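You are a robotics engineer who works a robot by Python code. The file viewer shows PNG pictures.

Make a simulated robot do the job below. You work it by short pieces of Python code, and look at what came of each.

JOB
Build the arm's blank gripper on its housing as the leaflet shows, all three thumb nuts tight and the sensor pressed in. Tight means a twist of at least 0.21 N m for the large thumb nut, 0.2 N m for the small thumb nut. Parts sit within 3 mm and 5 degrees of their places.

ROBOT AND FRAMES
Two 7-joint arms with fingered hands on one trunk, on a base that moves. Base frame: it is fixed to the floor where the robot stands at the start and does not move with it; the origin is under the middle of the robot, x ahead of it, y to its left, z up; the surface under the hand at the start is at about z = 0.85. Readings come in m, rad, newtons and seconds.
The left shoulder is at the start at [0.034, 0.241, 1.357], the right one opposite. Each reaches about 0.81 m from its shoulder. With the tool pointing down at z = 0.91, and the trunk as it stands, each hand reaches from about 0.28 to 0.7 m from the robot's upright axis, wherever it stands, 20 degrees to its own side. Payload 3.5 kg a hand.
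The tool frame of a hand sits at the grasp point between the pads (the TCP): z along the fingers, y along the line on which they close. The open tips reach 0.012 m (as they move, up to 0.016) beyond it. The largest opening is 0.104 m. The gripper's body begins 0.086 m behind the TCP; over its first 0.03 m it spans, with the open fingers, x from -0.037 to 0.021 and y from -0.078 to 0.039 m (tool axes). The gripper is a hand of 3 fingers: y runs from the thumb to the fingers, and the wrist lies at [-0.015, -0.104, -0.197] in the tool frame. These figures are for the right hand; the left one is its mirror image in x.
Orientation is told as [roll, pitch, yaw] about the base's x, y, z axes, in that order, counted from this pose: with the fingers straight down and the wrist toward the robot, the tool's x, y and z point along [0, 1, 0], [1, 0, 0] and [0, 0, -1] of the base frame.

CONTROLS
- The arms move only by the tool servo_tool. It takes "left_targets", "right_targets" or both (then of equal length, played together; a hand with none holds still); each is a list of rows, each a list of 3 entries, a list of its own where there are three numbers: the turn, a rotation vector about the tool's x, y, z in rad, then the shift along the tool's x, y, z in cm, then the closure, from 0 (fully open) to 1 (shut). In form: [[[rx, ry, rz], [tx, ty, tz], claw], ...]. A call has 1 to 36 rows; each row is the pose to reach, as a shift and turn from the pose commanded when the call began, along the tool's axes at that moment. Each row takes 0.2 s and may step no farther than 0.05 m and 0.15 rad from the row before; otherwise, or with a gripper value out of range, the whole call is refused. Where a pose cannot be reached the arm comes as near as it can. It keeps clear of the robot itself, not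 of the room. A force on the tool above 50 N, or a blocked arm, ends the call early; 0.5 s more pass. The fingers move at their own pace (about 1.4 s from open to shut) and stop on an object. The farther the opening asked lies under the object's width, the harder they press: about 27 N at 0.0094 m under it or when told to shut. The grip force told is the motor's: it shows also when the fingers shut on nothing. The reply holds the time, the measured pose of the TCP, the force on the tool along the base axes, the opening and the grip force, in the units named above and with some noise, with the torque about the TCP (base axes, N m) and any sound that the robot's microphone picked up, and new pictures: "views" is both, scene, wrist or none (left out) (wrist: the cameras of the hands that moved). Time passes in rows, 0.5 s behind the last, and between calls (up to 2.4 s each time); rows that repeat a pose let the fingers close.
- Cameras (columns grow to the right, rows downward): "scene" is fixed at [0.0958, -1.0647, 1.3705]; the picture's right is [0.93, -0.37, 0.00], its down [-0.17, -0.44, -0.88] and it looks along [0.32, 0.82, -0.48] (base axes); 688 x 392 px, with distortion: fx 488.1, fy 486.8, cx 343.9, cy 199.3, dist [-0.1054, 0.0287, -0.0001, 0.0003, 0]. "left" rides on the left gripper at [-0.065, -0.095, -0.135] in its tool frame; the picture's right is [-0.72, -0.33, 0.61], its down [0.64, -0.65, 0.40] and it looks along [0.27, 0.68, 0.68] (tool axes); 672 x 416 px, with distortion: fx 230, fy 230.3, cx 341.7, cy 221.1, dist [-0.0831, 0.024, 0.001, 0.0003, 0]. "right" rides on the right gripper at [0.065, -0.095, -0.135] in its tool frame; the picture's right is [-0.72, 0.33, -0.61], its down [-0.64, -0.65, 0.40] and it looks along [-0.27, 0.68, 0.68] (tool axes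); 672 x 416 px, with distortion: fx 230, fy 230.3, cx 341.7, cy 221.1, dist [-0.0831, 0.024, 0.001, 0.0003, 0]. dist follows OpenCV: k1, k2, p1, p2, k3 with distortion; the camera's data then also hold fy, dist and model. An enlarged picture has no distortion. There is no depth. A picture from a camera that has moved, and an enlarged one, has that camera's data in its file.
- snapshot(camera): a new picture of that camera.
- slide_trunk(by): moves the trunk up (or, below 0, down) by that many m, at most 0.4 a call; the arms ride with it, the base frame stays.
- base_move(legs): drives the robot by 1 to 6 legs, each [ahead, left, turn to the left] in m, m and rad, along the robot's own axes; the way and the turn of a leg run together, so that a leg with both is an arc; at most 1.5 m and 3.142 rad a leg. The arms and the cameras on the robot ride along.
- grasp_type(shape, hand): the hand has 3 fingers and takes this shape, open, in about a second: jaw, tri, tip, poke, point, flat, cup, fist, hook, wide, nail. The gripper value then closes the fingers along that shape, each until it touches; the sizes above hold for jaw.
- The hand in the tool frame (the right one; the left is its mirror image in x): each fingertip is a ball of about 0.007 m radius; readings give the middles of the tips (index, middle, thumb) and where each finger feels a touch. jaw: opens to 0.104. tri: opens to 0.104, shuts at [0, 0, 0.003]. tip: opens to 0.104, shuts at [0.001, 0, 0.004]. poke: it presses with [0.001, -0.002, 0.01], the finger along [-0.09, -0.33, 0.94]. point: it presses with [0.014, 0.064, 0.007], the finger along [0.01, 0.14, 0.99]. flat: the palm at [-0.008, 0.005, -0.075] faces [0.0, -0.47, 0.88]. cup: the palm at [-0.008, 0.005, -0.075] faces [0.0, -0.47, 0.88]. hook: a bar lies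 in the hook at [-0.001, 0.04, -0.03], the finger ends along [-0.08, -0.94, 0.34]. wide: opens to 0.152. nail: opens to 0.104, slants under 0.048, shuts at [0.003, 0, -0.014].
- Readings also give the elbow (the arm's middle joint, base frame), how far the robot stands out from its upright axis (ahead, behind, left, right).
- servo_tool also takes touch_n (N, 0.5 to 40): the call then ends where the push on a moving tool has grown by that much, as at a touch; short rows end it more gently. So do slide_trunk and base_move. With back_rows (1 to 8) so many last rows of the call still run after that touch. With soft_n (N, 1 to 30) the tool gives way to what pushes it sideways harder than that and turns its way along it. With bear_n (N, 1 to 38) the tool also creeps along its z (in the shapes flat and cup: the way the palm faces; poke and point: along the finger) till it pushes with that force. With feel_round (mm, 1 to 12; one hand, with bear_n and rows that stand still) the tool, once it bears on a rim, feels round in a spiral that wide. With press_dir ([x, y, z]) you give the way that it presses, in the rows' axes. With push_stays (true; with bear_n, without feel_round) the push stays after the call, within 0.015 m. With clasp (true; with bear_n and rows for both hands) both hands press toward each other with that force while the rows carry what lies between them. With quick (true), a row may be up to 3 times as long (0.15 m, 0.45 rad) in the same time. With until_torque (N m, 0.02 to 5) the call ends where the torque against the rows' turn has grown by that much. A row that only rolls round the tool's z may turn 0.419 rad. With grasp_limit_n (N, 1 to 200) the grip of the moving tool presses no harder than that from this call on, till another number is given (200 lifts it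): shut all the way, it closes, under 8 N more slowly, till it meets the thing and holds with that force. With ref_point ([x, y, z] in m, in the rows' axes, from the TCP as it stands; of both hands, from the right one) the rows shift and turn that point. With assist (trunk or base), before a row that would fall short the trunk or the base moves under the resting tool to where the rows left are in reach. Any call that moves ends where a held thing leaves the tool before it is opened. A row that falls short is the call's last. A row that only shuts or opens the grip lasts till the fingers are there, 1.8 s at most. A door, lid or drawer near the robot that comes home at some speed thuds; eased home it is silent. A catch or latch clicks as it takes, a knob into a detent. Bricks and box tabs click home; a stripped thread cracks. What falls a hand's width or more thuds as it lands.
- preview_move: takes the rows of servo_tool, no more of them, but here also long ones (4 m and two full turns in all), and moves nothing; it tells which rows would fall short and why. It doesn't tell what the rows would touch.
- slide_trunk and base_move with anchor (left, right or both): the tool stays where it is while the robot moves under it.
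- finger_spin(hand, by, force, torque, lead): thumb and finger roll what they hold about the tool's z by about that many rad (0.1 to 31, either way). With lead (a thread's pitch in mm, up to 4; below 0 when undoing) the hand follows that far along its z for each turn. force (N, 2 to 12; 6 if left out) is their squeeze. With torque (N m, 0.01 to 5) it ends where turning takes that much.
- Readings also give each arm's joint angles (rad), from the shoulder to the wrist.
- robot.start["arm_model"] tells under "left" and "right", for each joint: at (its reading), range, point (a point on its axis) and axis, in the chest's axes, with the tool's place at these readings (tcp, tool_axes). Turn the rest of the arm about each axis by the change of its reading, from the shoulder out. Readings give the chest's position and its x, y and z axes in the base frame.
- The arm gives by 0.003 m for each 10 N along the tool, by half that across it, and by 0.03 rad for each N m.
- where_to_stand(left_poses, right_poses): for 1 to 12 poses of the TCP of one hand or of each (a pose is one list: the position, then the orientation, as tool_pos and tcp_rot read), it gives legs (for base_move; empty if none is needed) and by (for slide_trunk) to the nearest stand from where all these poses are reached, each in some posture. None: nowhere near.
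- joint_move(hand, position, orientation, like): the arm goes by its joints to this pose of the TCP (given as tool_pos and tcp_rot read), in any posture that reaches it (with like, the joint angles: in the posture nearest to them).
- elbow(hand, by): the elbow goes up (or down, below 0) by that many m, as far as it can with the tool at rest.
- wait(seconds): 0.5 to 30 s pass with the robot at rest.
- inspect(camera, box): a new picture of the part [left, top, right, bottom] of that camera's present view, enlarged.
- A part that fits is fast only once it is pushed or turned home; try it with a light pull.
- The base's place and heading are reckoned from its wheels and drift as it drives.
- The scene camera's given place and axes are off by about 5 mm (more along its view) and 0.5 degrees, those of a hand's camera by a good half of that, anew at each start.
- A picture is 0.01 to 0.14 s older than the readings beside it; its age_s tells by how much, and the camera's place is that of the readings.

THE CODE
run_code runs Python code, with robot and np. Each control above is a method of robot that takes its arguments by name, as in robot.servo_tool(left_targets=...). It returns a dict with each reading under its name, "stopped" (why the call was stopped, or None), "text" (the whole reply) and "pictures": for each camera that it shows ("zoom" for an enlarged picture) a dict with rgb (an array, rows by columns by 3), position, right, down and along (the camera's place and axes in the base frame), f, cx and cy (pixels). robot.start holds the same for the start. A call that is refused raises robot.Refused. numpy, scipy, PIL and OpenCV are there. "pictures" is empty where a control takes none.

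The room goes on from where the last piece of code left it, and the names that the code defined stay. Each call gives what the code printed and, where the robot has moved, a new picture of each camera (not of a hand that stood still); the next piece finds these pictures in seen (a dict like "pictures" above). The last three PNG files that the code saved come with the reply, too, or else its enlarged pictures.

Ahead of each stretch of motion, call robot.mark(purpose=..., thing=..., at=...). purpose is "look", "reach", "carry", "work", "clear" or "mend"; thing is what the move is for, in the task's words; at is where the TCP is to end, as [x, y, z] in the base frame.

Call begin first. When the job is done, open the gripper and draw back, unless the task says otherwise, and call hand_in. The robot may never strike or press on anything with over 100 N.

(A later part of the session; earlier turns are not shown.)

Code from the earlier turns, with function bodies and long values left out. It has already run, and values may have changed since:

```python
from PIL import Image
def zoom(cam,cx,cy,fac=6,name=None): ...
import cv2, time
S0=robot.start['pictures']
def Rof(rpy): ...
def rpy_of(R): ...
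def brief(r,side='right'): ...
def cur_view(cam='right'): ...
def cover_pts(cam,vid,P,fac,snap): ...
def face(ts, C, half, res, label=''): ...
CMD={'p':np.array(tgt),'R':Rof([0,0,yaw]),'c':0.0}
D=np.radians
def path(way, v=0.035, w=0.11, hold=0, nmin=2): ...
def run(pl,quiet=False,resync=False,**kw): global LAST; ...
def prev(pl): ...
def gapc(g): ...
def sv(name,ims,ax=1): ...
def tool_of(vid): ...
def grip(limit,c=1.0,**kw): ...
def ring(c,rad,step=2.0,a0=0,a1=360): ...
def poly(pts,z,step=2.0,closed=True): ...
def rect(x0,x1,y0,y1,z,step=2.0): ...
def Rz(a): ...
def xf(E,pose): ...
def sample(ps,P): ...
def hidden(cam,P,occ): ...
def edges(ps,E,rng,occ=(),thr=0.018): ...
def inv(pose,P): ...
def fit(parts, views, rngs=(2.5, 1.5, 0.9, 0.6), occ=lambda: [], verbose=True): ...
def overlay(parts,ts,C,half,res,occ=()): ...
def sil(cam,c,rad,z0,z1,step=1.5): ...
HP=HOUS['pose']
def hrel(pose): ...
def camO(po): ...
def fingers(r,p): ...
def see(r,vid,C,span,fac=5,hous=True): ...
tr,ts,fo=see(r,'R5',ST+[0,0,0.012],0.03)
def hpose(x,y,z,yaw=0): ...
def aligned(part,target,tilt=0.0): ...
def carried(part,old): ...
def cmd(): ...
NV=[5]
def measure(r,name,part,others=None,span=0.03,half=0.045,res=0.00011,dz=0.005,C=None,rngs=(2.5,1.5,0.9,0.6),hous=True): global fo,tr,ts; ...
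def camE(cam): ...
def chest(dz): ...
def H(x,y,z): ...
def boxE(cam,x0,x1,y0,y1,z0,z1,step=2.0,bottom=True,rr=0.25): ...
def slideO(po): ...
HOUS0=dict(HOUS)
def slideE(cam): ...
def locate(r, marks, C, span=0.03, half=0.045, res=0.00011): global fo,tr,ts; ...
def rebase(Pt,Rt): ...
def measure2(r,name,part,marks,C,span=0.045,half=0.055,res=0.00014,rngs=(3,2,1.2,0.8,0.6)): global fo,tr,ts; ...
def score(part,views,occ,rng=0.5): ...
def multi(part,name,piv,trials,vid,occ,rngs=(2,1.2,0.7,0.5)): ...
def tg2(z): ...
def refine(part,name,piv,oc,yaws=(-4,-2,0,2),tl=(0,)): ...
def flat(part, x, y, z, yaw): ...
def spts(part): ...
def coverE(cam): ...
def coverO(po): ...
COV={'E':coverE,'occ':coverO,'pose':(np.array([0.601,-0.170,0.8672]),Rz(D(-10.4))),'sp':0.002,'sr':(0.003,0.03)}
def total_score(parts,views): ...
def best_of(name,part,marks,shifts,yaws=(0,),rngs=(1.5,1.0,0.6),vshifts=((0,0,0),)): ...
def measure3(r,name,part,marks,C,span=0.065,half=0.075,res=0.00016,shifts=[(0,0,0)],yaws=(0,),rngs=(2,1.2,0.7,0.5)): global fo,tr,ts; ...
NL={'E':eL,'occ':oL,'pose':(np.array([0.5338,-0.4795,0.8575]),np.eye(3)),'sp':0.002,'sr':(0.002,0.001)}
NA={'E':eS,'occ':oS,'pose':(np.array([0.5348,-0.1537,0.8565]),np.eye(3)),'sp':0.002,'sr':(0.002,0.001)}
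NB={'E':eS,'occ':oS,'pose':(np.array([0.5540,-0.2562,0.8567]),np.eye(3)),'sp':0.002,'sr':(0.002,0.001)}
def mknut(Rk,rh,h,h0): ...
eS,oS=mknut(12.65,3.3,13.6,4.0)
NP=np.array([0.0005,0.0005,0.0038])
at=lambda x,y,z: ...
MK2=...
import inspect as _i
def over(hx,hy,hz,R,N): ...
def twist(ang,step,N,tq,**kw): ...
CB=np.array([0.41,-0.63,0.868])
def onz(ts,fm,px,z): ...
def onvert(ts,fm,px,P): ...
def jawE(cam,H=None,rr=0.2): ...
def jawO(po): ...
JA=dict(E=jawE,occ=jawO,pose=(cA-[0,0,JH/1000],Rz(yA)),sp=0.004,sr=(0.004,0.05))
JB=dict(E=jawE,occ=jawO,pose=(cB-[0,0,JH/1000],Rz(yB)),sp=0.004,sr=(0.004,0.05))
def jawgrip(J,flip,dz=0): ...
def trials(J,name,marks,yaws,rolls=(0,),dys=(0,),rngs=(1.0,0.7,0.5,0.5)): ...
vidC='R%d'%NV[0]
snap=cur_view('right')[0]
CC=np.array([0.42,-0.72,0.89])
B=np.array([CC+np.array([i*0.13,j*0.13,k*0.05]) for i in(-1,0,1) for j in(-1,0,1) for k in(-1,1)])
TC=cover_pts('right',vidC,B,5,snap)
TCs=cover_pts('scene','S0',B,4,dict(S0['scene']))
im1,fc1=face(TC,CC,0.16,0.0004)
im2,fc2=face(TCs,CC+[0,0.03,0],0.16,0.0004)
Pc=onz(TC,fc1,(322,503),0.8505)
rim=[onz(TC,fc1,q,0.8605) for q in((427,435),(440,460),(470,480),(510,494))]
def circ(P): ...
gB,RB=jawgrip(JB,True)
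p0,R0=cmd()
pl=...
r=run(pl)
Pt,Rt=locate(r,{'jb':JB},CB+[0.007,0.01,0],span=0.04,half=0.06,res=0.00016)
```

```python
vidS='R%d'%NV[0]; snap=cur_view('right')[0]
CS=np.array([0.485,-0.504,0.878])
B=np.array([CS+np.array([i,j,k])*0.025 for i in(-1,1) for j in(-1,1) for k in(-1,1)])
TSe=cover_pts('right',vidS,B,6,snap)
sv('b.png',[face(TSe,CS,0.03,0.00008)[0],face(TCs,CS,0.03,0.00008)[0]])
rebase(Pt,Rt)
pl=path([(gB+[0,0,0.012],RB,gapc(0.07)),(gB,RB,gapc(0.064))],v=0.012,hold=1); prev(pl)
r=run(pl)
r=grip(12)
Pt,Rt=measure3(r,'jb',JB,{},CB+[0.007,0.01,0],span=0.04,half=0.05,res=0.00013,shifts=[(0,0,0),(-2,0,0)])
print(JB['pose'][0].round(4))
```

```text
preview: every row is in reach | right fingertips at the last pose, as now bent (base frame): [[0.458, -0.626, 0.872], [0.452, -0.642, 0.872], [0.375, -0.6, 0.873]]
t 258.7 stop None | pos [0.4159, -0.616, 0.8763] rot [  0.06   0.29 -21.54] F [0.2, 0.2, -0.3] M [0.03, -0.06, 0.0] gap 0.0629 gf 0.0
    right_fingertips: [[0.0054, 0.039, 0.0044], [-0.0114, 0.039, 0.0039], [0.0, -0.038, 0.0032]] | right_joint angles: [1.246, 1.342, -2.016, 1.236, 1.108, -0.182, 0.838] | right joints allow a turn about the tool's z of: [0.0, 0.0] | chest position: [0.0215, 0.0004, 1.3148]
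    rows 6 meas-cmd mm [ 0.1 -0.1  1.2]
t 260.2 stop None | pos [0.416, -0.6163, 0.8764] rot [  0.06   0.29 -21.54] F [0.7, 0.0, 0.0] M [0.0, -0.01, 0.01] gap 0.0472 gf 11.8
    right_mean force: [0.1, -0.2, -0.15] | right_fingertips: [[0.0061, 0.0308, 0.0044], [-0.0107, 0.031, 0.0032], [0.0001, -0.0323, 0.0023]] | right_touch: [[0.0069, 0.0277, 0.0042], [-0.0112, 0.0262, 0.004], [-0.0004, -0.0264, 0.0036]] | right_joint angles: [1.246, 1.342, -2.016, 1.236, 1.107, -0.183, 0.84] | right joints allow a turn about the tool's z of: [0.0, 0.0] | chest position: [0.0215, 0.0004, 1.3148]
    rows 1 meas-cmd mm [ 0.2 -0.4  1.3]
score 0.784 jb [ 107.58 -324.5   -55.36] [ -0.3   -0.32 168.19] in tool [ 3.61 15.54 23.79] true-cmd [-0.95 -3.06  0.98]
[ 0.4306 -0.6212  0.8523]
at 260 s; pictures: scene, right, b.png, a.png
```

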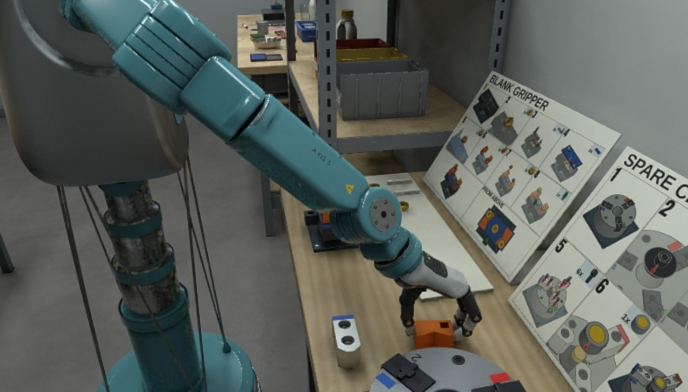

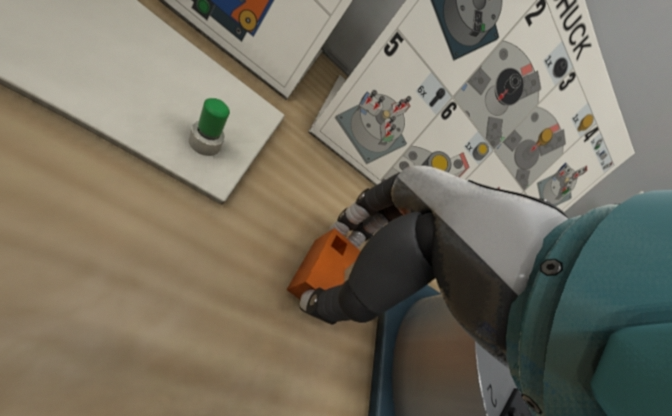

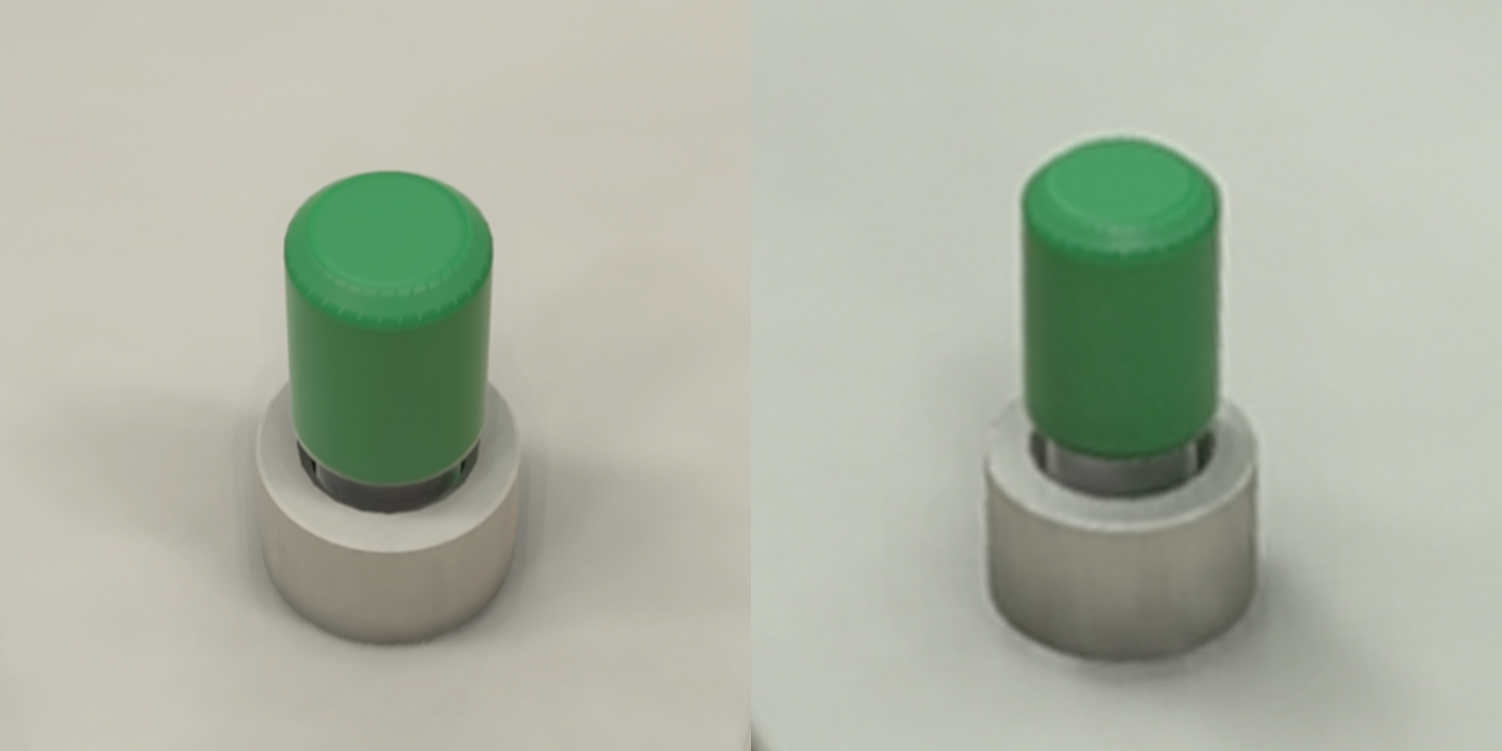

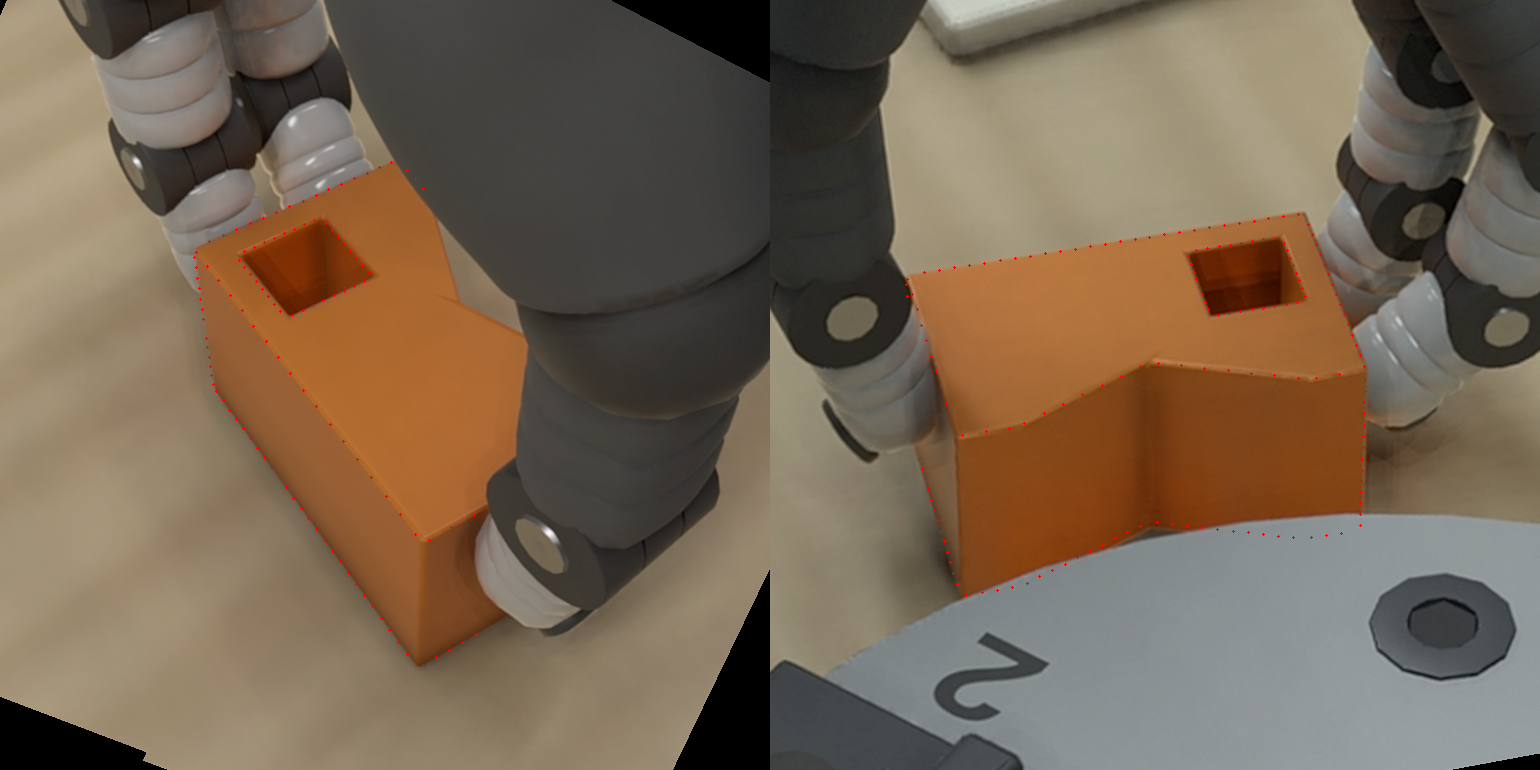

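```python
JB['sr']=(0.05,0.05); JB['sp']=0.004
rel=(Rt.T@(JB['pose'][0]-Pt),Rt.T@JB['pose'][1]); rel[0][2]=0.026
rebase(np.array(r['right_tool_pos'])+[0,0,-0.001],Rof(r['right_tcp_rot'])); old=cmd()
JB['pose']=(old[0]+old[1]@rel[0],old[1]@rel[1])
tp,tR=aligned(JB['pose'],hpose(16.15,53.8,56,180),0)
fin,_=aligned(JB['pose'],hpose(16.15,53.8,7.6,180),0)
robot.mark(purpose='carry',thing='second orange jaw',at=[float(x) for x in fin])
p0=CMD['p'].copy()
pl=path([(p0+[0,0,0.025],None,1),(p0+[-0.005,0.05,0.09],D(-20),1),(np.array([0.398,-0.44,1.0]),D(-16),1),(tp+[0,-0.03,0.013],D(-10.5),1),(tp,tR,1)],v=0.035,w=0.11,hold=1)
for p,R in zip(pl[0],pl[1]):
    q=p+R@old[1].T@(JB['pose'][0]-old[0]); print(hrel((q,R@old[1].T@JB['pose'][1]))[0].round(0),end=' ')
prev(pl)
r=run(pl); JB['pose']=carried(JB['pose'],old)
JA['pose']=hpose(-16.2,-52.8,7.9,-0.5)
MK4={'h':HOUS0 if 'h' not in MK2 else MK2['h'],'cov':MK2['cov'],'nl':NL,'s2':MK2['s2']}
CP2=hpose(5,50,45)[0]
Pt,Rt=measure3(r,'jb',JB,dict(MK4,ja=JA),CP2,span=0.07,half=0.055,res=0.00014,shifts=[(0,0,0),(0,0,-2),(0,0,2),(1.5,0,0),(-1.5,0,0),(0,1.5,0),(0,-1.5,0)])
```

```text
[ 108. -322.  -50.] [ 108. -321.  -27.] [ 104. -306.    3.] [  97. -282.   26.] [  90. -257.   40.] [  81. -228.   52.] [  72. -197.   61.] [  63. -165.   66.] [  55. -133.   67.] [  48. -102.   68.] [ 41. -70.  68.] [ 34. -38.  69.] [27. -6. 69.] [22. 25. 69.] [18. 47. 60.] [16. 54. 56.] [16. 54. 56.] preview: every row is in reach | right fingertips at the last pose, as now bent (base frame): [[0.424, -0.233, 0.986], [0.421, -0.25, 0.986], [0.359, -0.228, 0.987]]
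t 263.8 stop None | pos [0.3919, -0.234, 0.9902] rot [ 0.    0.52 -9.45] F [0.4, -0.6, -1.4] M [0.01, -0.02, -0.03] gap 0.0471 gf 12.1
    right_fingertips: [[0.0061, 0.0308, 0.0044], [-0.0107, 0.031, 0.0032], [0.0001, -0.0323, 0.0023]] | right_touch: [[0.0054, 0.0264, 0.0043], [-0.0111, 0.0262, 0.0038], [-0.0004, -0.0284, 0.0029]] | right_joint angles: [1.454, 1.042, -1.899, 2.351, 0.501, -1.339, 1.714] | right joints allow a turn about the tool's z of: [1.396, -1.047] | chest position: [0.0217, 0.0005, 1.3148]
    rows 17 meas-cmd mm [-0.6 -0.6  1.4]
score 0.562 jb [15.95 52.94 58.27] [  -2.34   -0.76 -179.39] in tool [ 3.47 16.23 25.09] true-cmd [-0.94 -0.7   1.41]
at 264 s; pictures: scene, right, a.png
```

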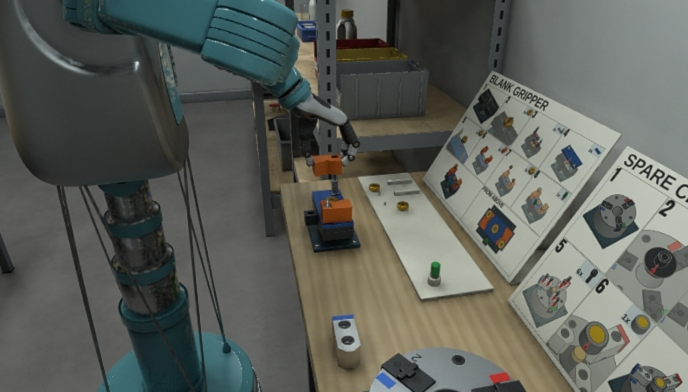

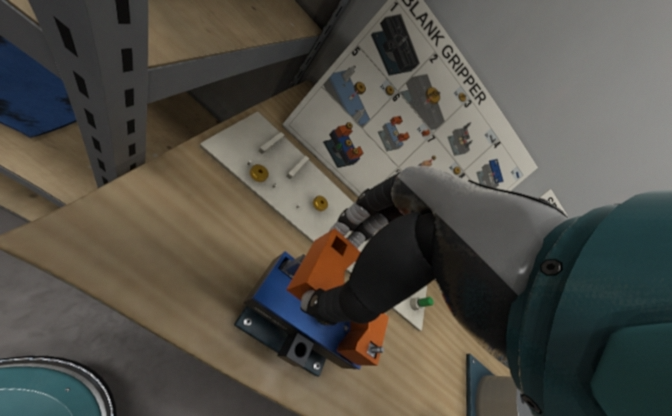

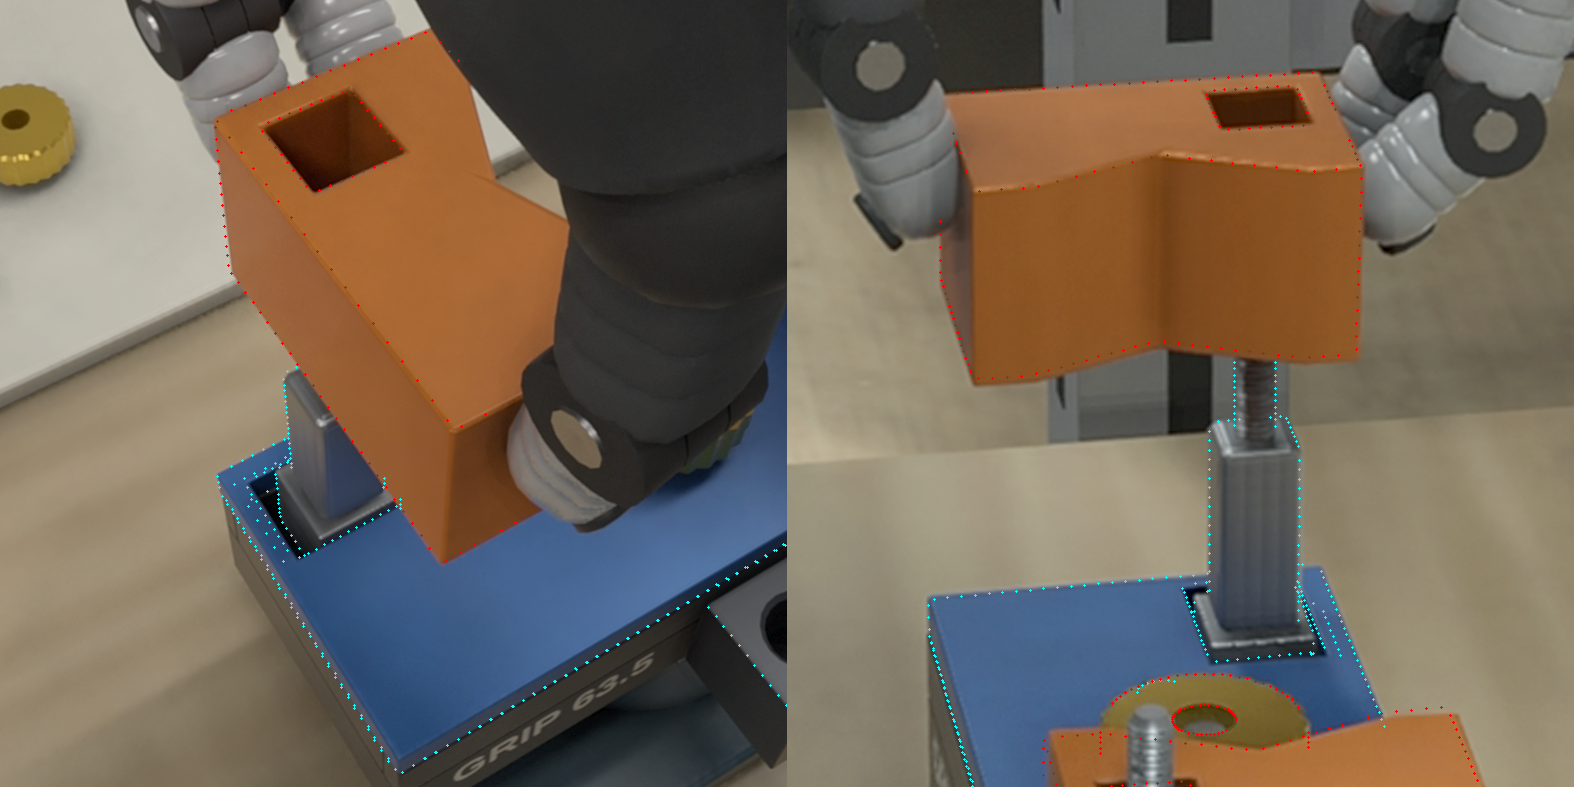

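```python
vid='R%d'%NV[0]
S2c=dict(MK2['s2'],sp=0.002,sr=(0.005,0.005)); JA['sp']=0.002; JA['sr']=(0.03,0.03)
parts={k:dict(v,sp=None) for k,v in MK4.items()}; parts.update(s2=S2c,ja=JA,jb=JB)
fit(parts,{vid:(tr,True),'S0':(ts,False)},occ=lambda:fo,rngs=(1.5,1.0,0.6,0.5))
Pt,Rt=tool_of(vid); print('s2',hrel(S2c['pose']),'ja',hrel(JA['pose']),'jb',hrel(JB['pose']))
rebase(Pt,Rt); old=cmd()
t1,R1=aligned(JB['pose'],hpose(16.15,54.0,51,180),1)
t2,R2=aligned(JB['pose'],hpose(16.15,54.0,39,180),1)
r=run(path([(t1,R1,1),(t2,R2,1)],v=0.006,hold=1)); JB['pose']=carried(JB['pose'],old)
CP2=hpose(5,50,35)[0]
Pt,Rt=measure3(r,'jb',JB,dict(MK4,ja=JA),CP2,span=0.07,half=0.05,res=0.00013,shifts=[(0,0,0),(1,0,0),(-1,0,0),(0,1,0),(0,-1,0)])
```

```text
R53/h n=132 in=113; R53/cov n=138 in=120; R53/s2 n=41 in=39; R53/ja n=86 in=51; R53/jb n=111 in=86; S0/s2 n=77 in=67; S0/ja n=131 in=91; S0/jb n=125 in=84
  view R53 err mm [-1.14 -1.74 -2.  ] mrad [-1.3 -0.6  1.5]
s2 (array([16.04, 54.16, -9.47]), array([-7.300e-01, -9.000e-02, -1.799e+02])) ja (array([-16.32, -52.09,   8.17]), array([ 1.44,  1.83, -0.69])) jb (array([16.01, 53.  , 58.27]), array([  -2.41,   -0.69, -179.49]))
t 265.4 stop None | pos [0.3923, -0.2309, 0.9712] rot [ -2.18  -0.11 -10.14] F [-0.6, -0.5, -1.2] M [0.02, -0.01, -0.02] gap 0.0471 gf 11.7
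    right_fingertips: [[0.0061, 0.0308, 0.0044], [-0.0107, 0.031, 0.0032], [0.0001, -0.0323, 0.0023]] | right_touch: [[0.006, 0.0259, 0.0039], [-0.0105, 0.0256, 0.0036], [-0.0007, -0.0282, 0.0035]] | right_joint angles: [1.429, 0.977, -1.946, 2.313, 0.443, -1.379, 1.765] | right joints allow a turn about the tool's z of: [1.396, -1.047] | chest position: [0.0197, -0.0005, 1.3139]
    rows 6 meas-cmd mm [0.6 0.9 0.1]
score 0.642 jb [16.58 54.92 38.33] [-2.000e-01  1.400e-01  1.799e+02] in tool [ 3.41 16.63 25.36] true-cmd [ 0.4   0.84 -0.66]
at 265 s; pictures: scene, right, a.png
```

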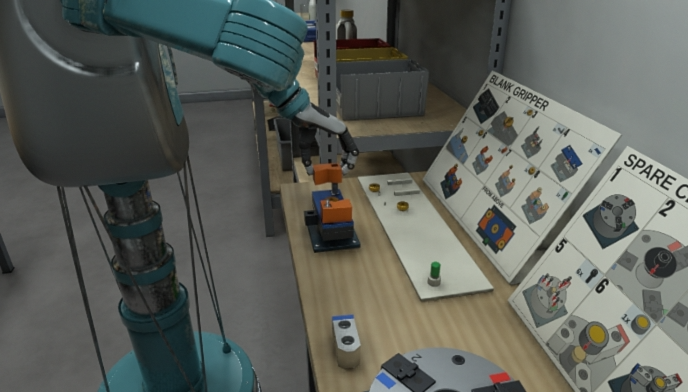

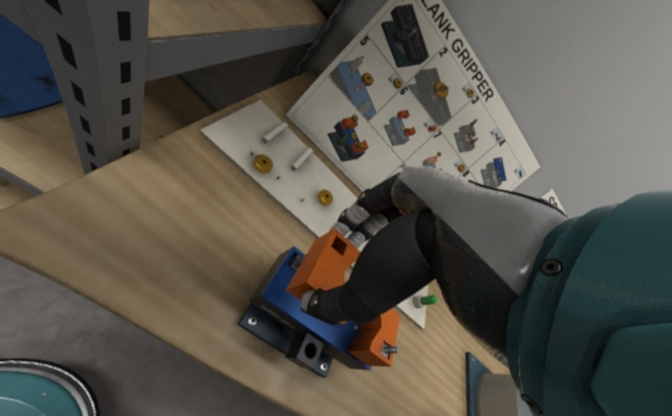

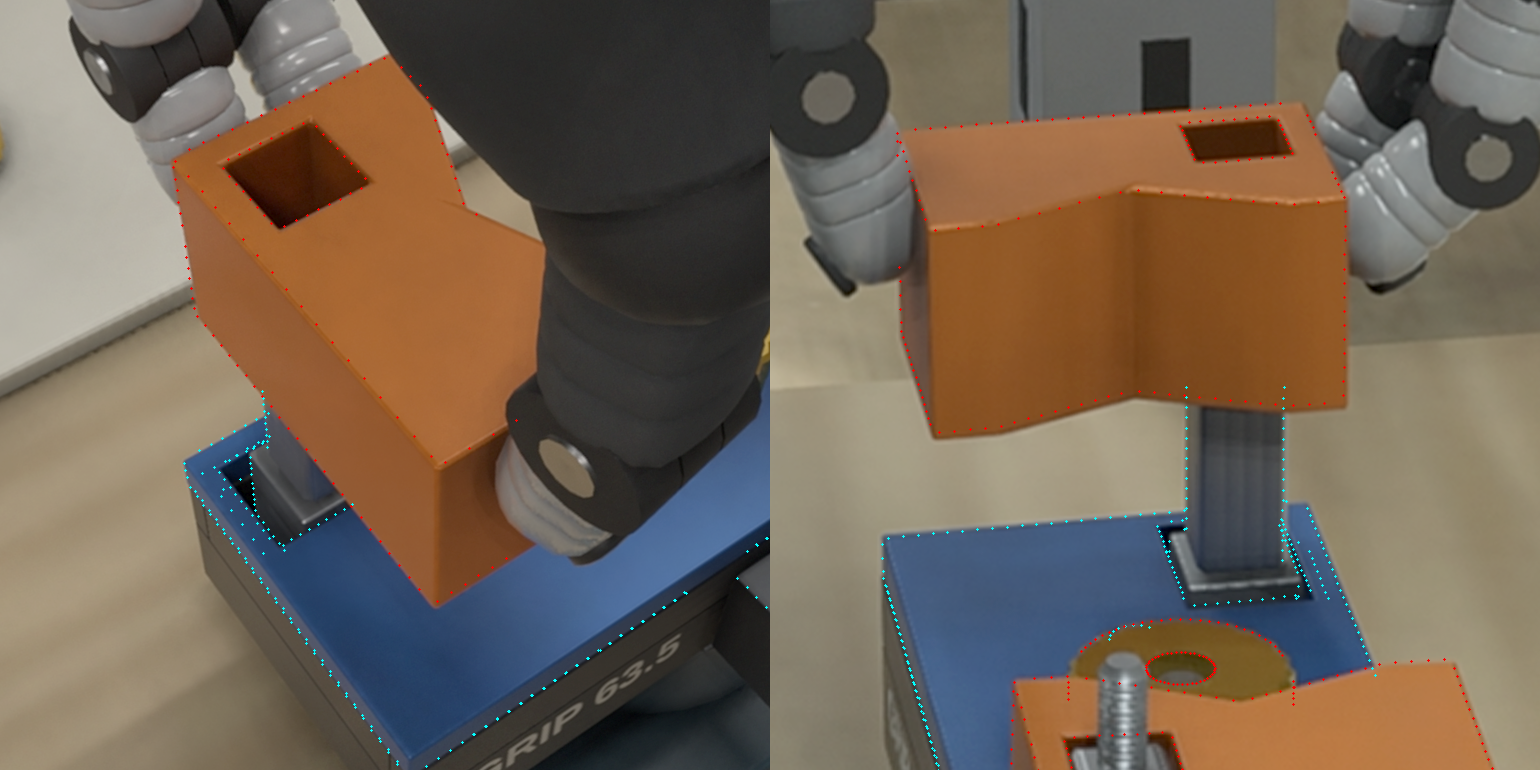

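```python
rebase(Pt,Rt); old=cmd()
zs=[37.8,37.0,36.2,35.3,34.2,33,31,28,25,22,19,16,13,11,9.5,8.5,7.5,6.5,5.5]
P=[aligned(JB['pose'],hpose(16.1,54.2,z,180),0.5) for z in zs]
r=run(([p for p,_ in P],[R for _,R in P],[1]*len(P)),touch_n=4); JB['pose']=carried(JB['pose'],old)
CP2=hpose(5,50,20)[0]
Pt,Rt=measure3(r,'jb',JB,dict(MK4,ja=JA),CP2,span=0.07,half=0.05,res=0.00013,shifts=[(0,0,0),(0,0,-2),(0,0,2),(0,1,0),(0,-1,0)])
```

```text
t 269.9 stop stopped in row 19 (right hand): the force on the tool changed by as much as was asked; the commanded pose now lies on the row's line, as far along as the tool got | pos [0.3915, -0.2326, 0.9409] rot [ -2.18  -0.23 -10.03] F [-0.3, -0.3, 0.7] M [0.01, -0.06, 0.01] gap 0.0475 gf 12.0
    right_fingertips: [[0.0061, 0.0308, 0.0044], [-0.0107, 0.031, 0.0032], [0.0017, -0.0342, 0.0025]] | right_touch: [[0.0051, 0.0271, 0.0045], [-0.0109, 0.0256, 0.0043], [0.0009, -0.028, 0.0027]] | right_joint angles: [1.351, 0.955, -1.963, 2.251, 0.358, -1.34, 1.792] | right joints allow a turn about the tool's z of: [1.396, -1.047] | chest position: [0.0195, -0.0004, 1.3139] | stopped in row 19 (right hand): the force on the tool changed by as much as was asked; the commanded pose now lies on the row's line, as far along as the tool got
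    rows 19 meas-cmd mm [-0.1 -1.   3.3]
score 0.653 jb [16.08 54.24  8.28] [ -1.2    0.2  179.24] in tool [ 3.82 17.02 25.21] true-cmd [-0.45  0.64 -0.65]
at 270 s; pictures: scene, right, a.png
```

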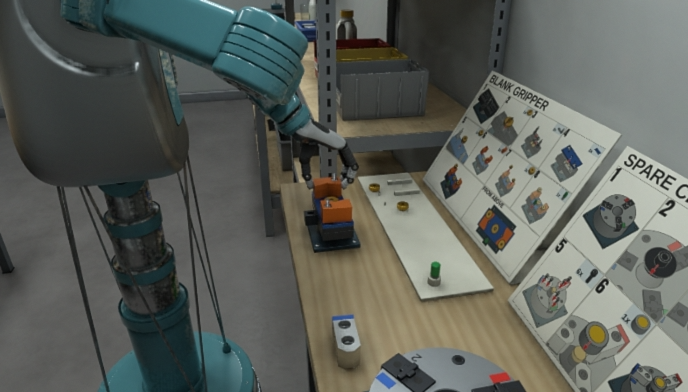

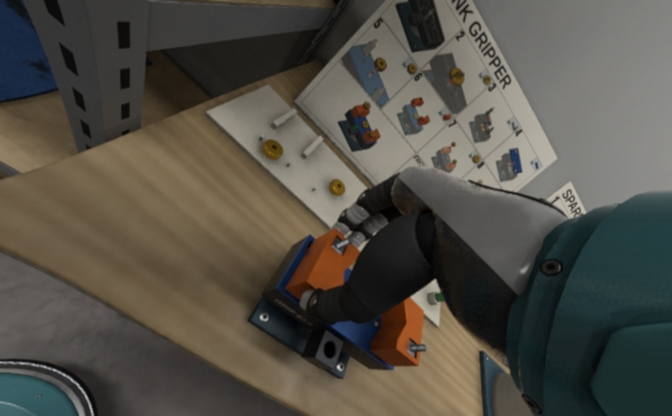

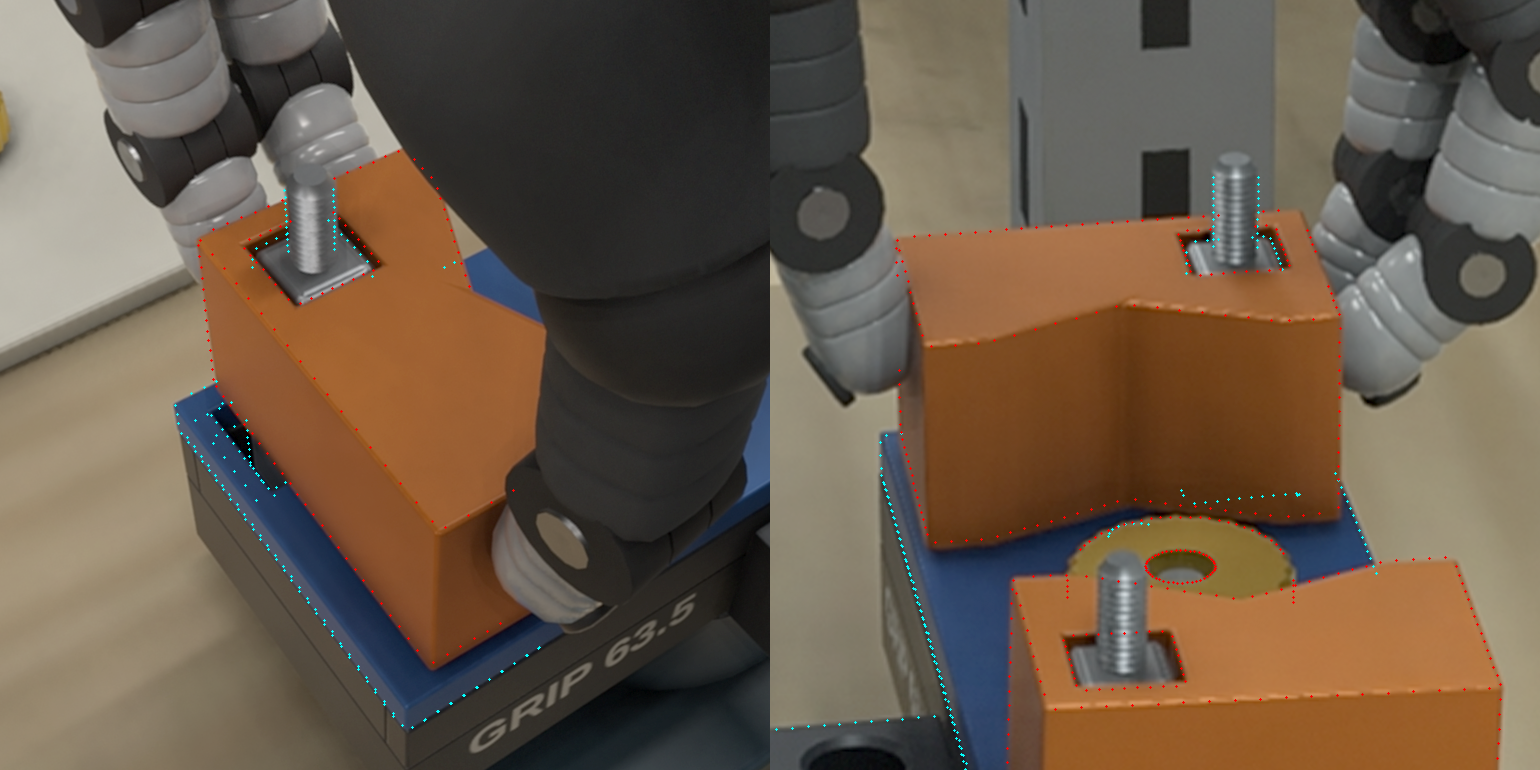

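```python
z=zoom('scene',496,229,8); im=z['rgb']; print(im.shape)
Image.fromarray(im).resize((im.shape[1]*2,im.shape[0]*2),Image.BICUBIC).save('a.png')
```

```text
(389, 688, 3)
at 270 s; pictures: a.png
```

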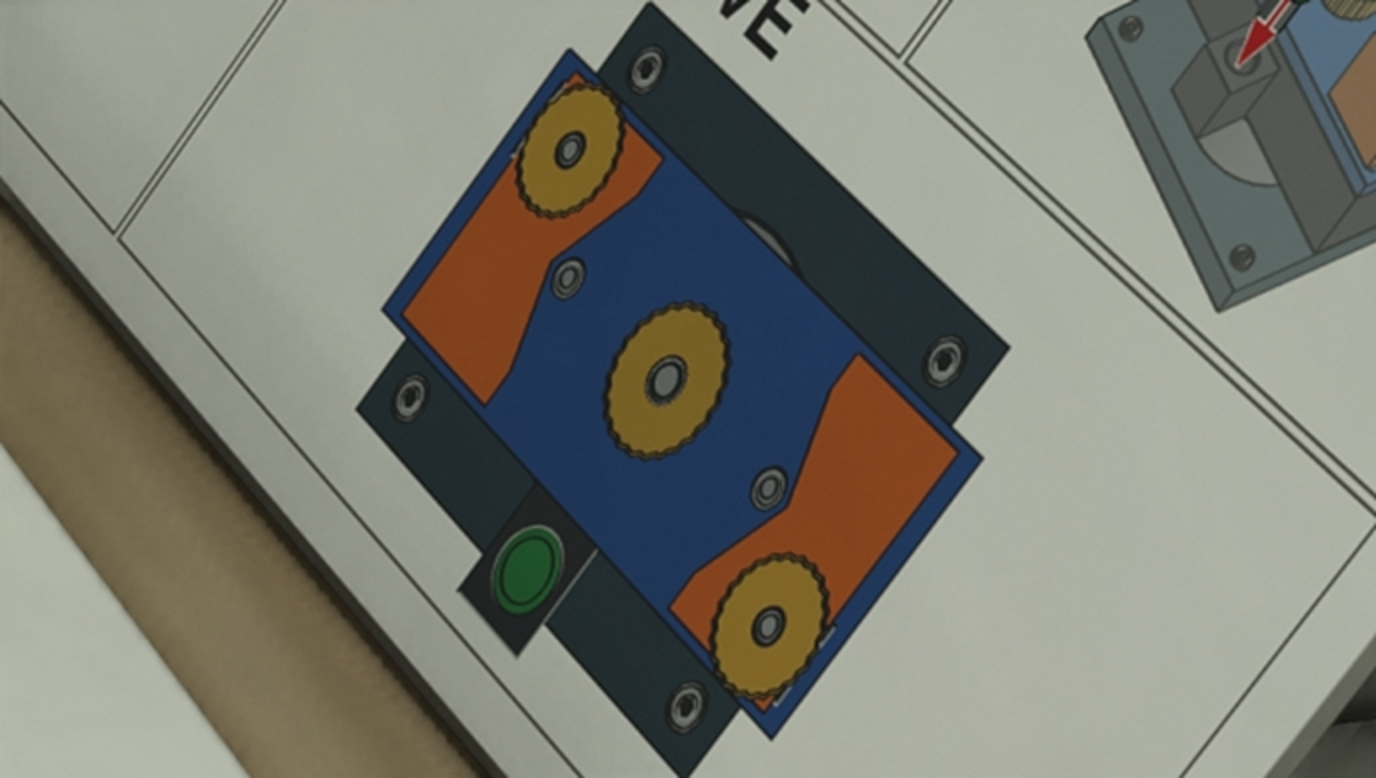

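```python
src=np.float32([(569,48),(984,458),(772,740),(382,310)]); dst=np.float32([(28.75,70),(28.75,-70),(-28.75,-70),(-28.75,70)])
Hh=cv2.getPerspectiveTransform(src,dst)
for nm,q in dict(studL=(570,149),studR=(768,626),mid=(666,381),dowL=(568,278),dowR=(768,488),sens=(528,570),jL=(404,315),jL2=(485,405),jR=(957,453),jR2=(860,353)).items():
    print(nm,cv2.perspectiveTransform(np.float32([[q]]),Hh)[0,0].round(1))
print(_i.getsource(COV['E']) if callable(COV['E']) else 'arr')
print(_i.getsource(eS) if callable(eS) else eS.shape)
print(NA['pose'],NB['pose'],NP)
```

```text
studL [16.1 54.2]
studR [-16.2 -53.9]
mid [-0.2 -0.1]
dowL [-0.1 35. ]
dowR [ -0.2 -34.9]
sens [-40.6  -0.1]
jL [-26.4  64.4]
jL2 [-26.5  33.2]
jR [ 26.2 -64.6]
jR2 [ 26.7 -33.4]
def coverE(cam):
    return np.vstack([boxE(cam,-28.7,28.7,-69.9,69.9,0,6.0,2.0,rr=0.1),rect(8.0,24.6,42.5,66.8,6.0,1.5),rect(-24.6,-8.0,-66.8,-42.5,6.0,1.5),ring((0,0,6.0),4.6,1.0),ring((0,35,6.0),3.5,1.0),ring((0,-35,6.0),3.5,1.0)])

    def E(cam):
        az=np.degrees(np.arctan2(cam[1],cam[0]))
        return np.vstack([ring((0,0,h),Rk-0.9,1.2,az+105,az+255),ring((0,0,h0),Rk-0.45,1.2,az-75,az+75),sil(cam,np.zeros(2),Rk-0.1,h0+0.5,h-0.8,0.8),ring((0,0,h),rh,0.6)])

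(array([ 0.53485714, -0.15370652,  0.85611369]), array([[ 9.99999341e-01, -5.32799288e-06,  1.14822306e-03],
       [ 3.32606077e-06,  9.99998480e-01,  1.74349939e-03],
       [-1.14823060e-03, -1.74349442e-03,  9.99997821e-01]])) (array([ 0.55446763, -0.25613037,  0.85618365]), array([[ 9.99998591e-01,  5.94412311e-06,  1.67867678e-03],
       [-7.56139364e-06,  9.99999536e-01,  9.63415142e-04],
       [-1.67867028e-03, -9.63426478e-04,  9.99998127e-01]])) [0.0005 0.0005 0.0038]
at 270 s; pictures: none, as the robot has not moved
```

```python
def nutgrip(Nn,yaw,h=9.4):
    R=Rof([0,0,D(yaw)]); return Nn['pose'][0]+[0,0,h/1000]-R@NP,R
gN,RN=nutgrip(NA,0)
p0,R0=cmd()
robot.mark(purpose='clear',thing='second orange jaw',at=[float(p0[0]),float(p0[1]),0.975])
r=run(([p0],[R0],[gapc(0.068)]))
robot.mark(purpose='reach',thing='small thumb nut',at=[float(x) for x in gN])
pl=path([(p0+[0,0,0.022],None,gapc(0.074)),(p0+[0.02,0.012,0.043],D(-8),gapc(0.08)),(gN+[-0.035,-0.012,0.095],D(-1),gapc(0.09)),(gN+[0,0,0.035],RN,0)],v=0.03,w=0.12)
for p,R in zip(pl[0],pl[1]): print(inv(HP,p+R@np.array([0,-0.05,0.011])).round(3)*1000,end=' ')
prev(pl)
```

```text
t 271.1 stop None | pos [0.3916, -0.2326, 0.9407] rot [-2.23 -0.17 -9.97] F [0.4, -0.2, -0.6] M [-0.01, 0.01, -0.03] gap 0.0689 gf 0.1
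    right_mean force: [-0.05, -0.06, 0.13] | right_fingertips: [[0.0059, 0.0413, 0.0045], [-0.0113, 0.0408, 0.0037], [-0.0002, -0.0424, 0.0031]] | right_joint angles: [1.351, 0.955, -1.963, 2.25, 0.36, -1.34, 1.791] | right joints allow a turn about the tool's z of: [1.396, -1.047] | chest position: [0.0196, -0.0004, 1.3139]
    rows 1 meas-cmd mm [ 0.1  0.  -0.2]
[-50.  50.  31.] [-49.  51.  51.] [-30.  66.  66.] [-9. 84. 64.] [ 13. 103.  59.] [ 35. 121.  51.] [ 52. 132.  41.] [ 65. 140.  17.] [ 74. 144.  -5.] [ 77. 145. -13.] preview: every row is in reach | right fingertips at the last pose, as now bent (base frame): [[0.576, -0.148, 0.9], [0.576, -0.165, 0.9], [0.493, -0.154, 0.901]]
at 271 s; pictures: scene, right
```

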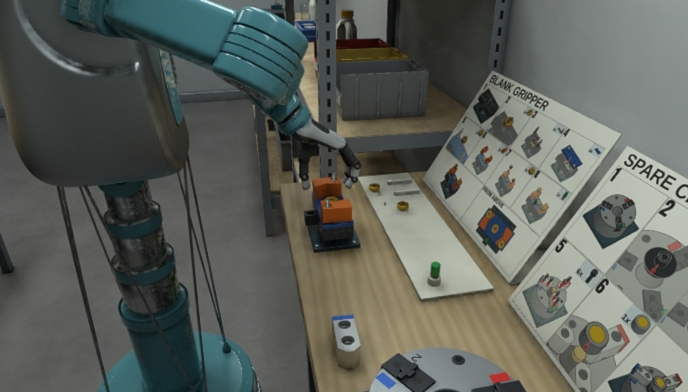

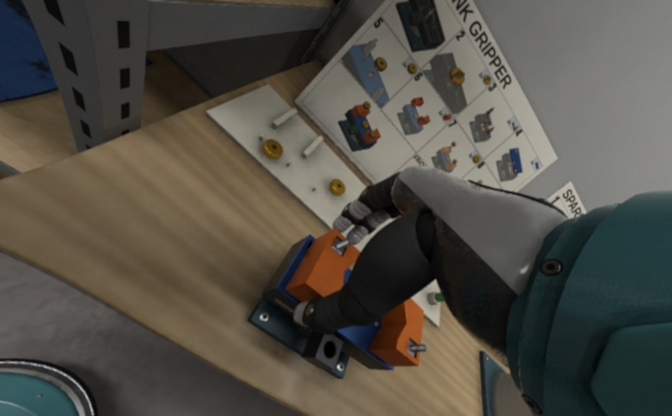

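```python
r=run(pl)
r=robot.grasp_type(shape='tip',hand='right'); brief(r); CMD['c']=0
Pt,Rt=locate(r,{'na':NA,'nb':NB},NA['pose'][0]+[0,-0.03,0.005],span=0.06,half=0.06,res=0.00016)
```

```text
t 273.4 stop None | pos [0.5348, -0.1555, 0.9048] rot [-0.34 -0.23  0.17] F [-0.1, 0.2, -0.7] M [-0.01, 0.0, 0.02] gap 0.1015 gf 0.0
    right_fingertips: [[0.0065, 0.0576, 0.0025], [-0.0112, 0.0592, 0.0037], [0.0002, -0.0596, 0.0021]] | right_joint angles: [1.339, 0.569, -1.869, 1.585, 0.564, -0.956, 1.491] | right joints allow a turn about the tool's z of: [1.745, -0.698] | chest position: [0.0196, -0.001, 1.3122]
    rows 10 meas-cmd mm [ 0.4 -1.3  0.5]
t 274.3 stop None | pos [0.5347, -0.1553, 0.9051] rot [-0.34 -0.23  0.11] F [-0.4, -0.4, 0.5] M [-0.01, 0.02, -0.02] gap 0.0921 gf 0.1
  R56/na n=103 in=89
  view R56 err mm [-0.54 -1.26 -0.05] mrad [-0.1  0.1 -0.2]
tool true [ 0.5338 -0.1553  0.9034] [-0.36 -0.22  0.07] true-cmd [-0.51 -1.08 -0.9 ]
at 277 s; pictures: scene, right, a.png
```

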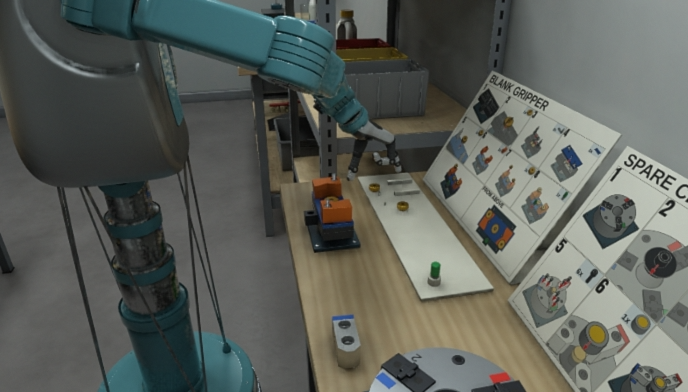

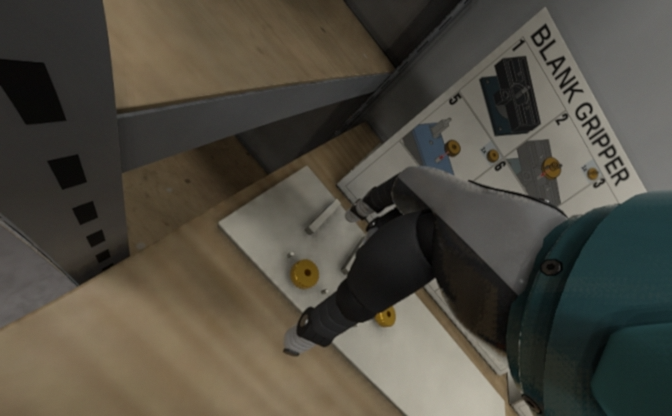

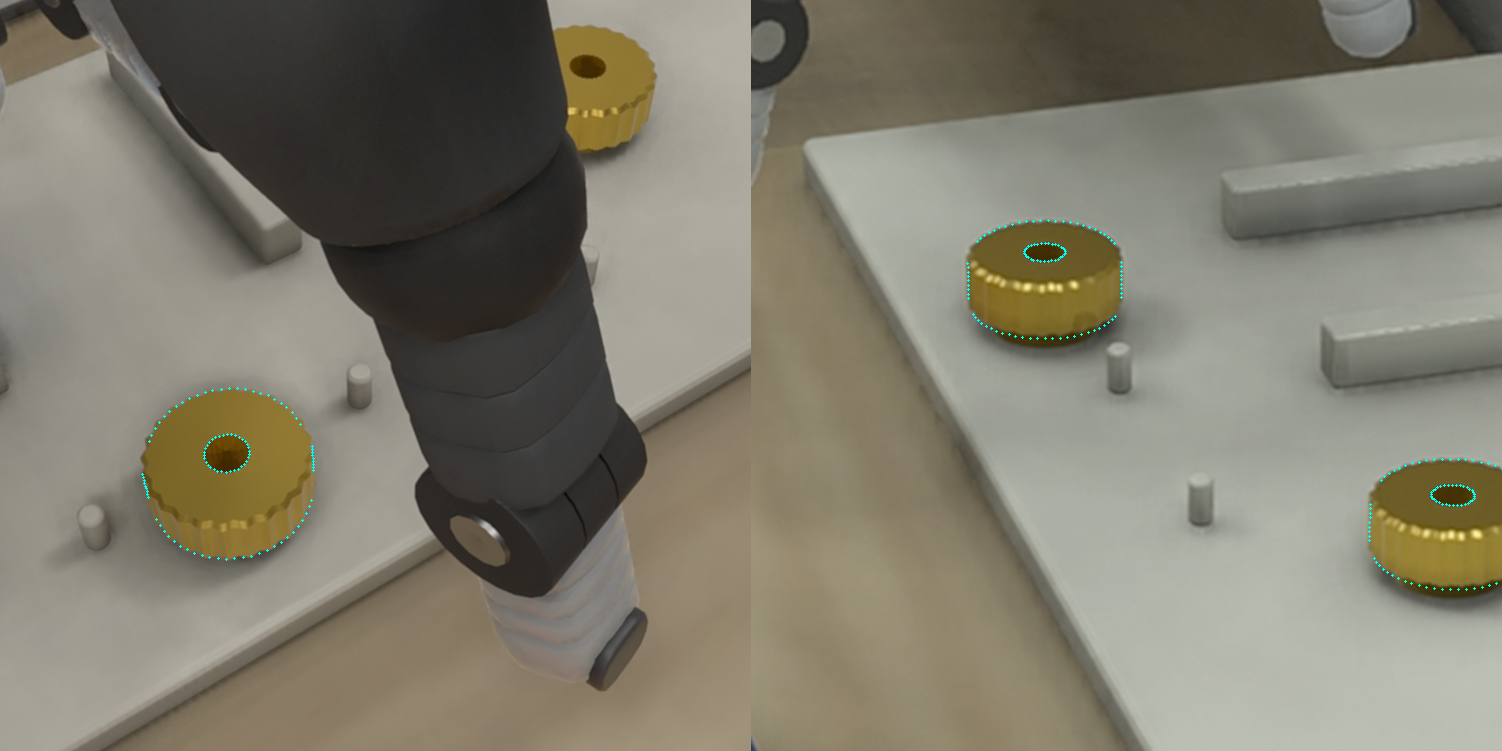

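```python
Cq=NA['pose'][0]+[0,-0.03,0.005]
_,fq=face(ts,Cq,0.06,0.00016)
for nm,q in dict(bar1=(1238,238),bar1b=(1223,222),bar2=(1337,386),pin1=(1119,389),pin2=(1201,520)).items(): print(nm,((onz(ts,fq,(q[0]-751,q[1]),0.856)-NA['pose'][0])*1000).round(1))
_,fq2=face(tr,Cq,0.06,0.00016)
for nm,q in dict(pin0=(97,540),pin1=(359,399),bar2=(268,262)).items(): print(nm,((onz(tr,fq2,q,0.856)-NA['pose'][0])*1000).round(1))
```

```text
bar1 [43.4 15.2 -0.1]
bar1b [43.9 21.8 -0.1]
bar2 [ 33.1 -39.7  -0.1]
pin1 [  1.2 -25.1  -0.1]
pin2 [ -6.8 -70.1  -0.1]
pin0 [ 9.2 19.3 -0.1]
pin1 [  1.1 -27.4  -0.1]
bar2 [ 33.7 -36.3  -0.1]
at 277 s; pictures: none, as the robot has not moved
```

```python
rebase(Pt,Rt)
pl=path([(gN+[0,0,0.016],RN,gapc(0.046)),(gN,RN,gapc(0.035))],v=0.012,hold=1)
r=run(pl,grasp_limit_n=7)
Pt,Rt=locate(r,{'na':NA},NA['pose'][0]+[0,0,0.008],span=0.03,half=0.032,res=0.00009)
print('nut in tool',(Rt.T@(NA['pose'][0]-Pt)*1000).round(2))
```

```text
t 281.2 stop None | pos [0.5357, -0.1541, 0.8688] rot [0.34 0.06 0.17] F [0.4, -0.1, -0.1] M [0.02, -0.01, 0.01] gap 0.0317 gf 0.1
    right_fingertips: [[0.0011, 0.0175, 0.0026], [-0.0084, -0.0029, -0.0508], [0.001, -0.0198, 0.0025]] | right_touch: [[0.001, 0.0114, 0.0043], -, [0.0006, -0.0132, 0.0025]] | right_joint angles: [1.272, 0.529, -1.888, 1.487, 0.513, -0.883, 1.525] | right joints allow a turn about the tool's z of: [1.571, -0.698] | chest position: [0.0208, 0.0002, 1.3133]
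    rows 8 meas-cmd mm [ 1.3  0.1 -0.5]
  R57/na n=72 in=65
  view R57 err mm [-0.79 -0.35  1.26] mrad [-0.2 -0.1 -0.1]
tool true [ 0.5338 -0.1537  0.8697] [0.37 0.02 0.03] true-cmd [-0.57  0.48  0.39]
nut in tool [-0.07  1.07 13.59]
at 281 s; pictures: scene, right, a.png
```

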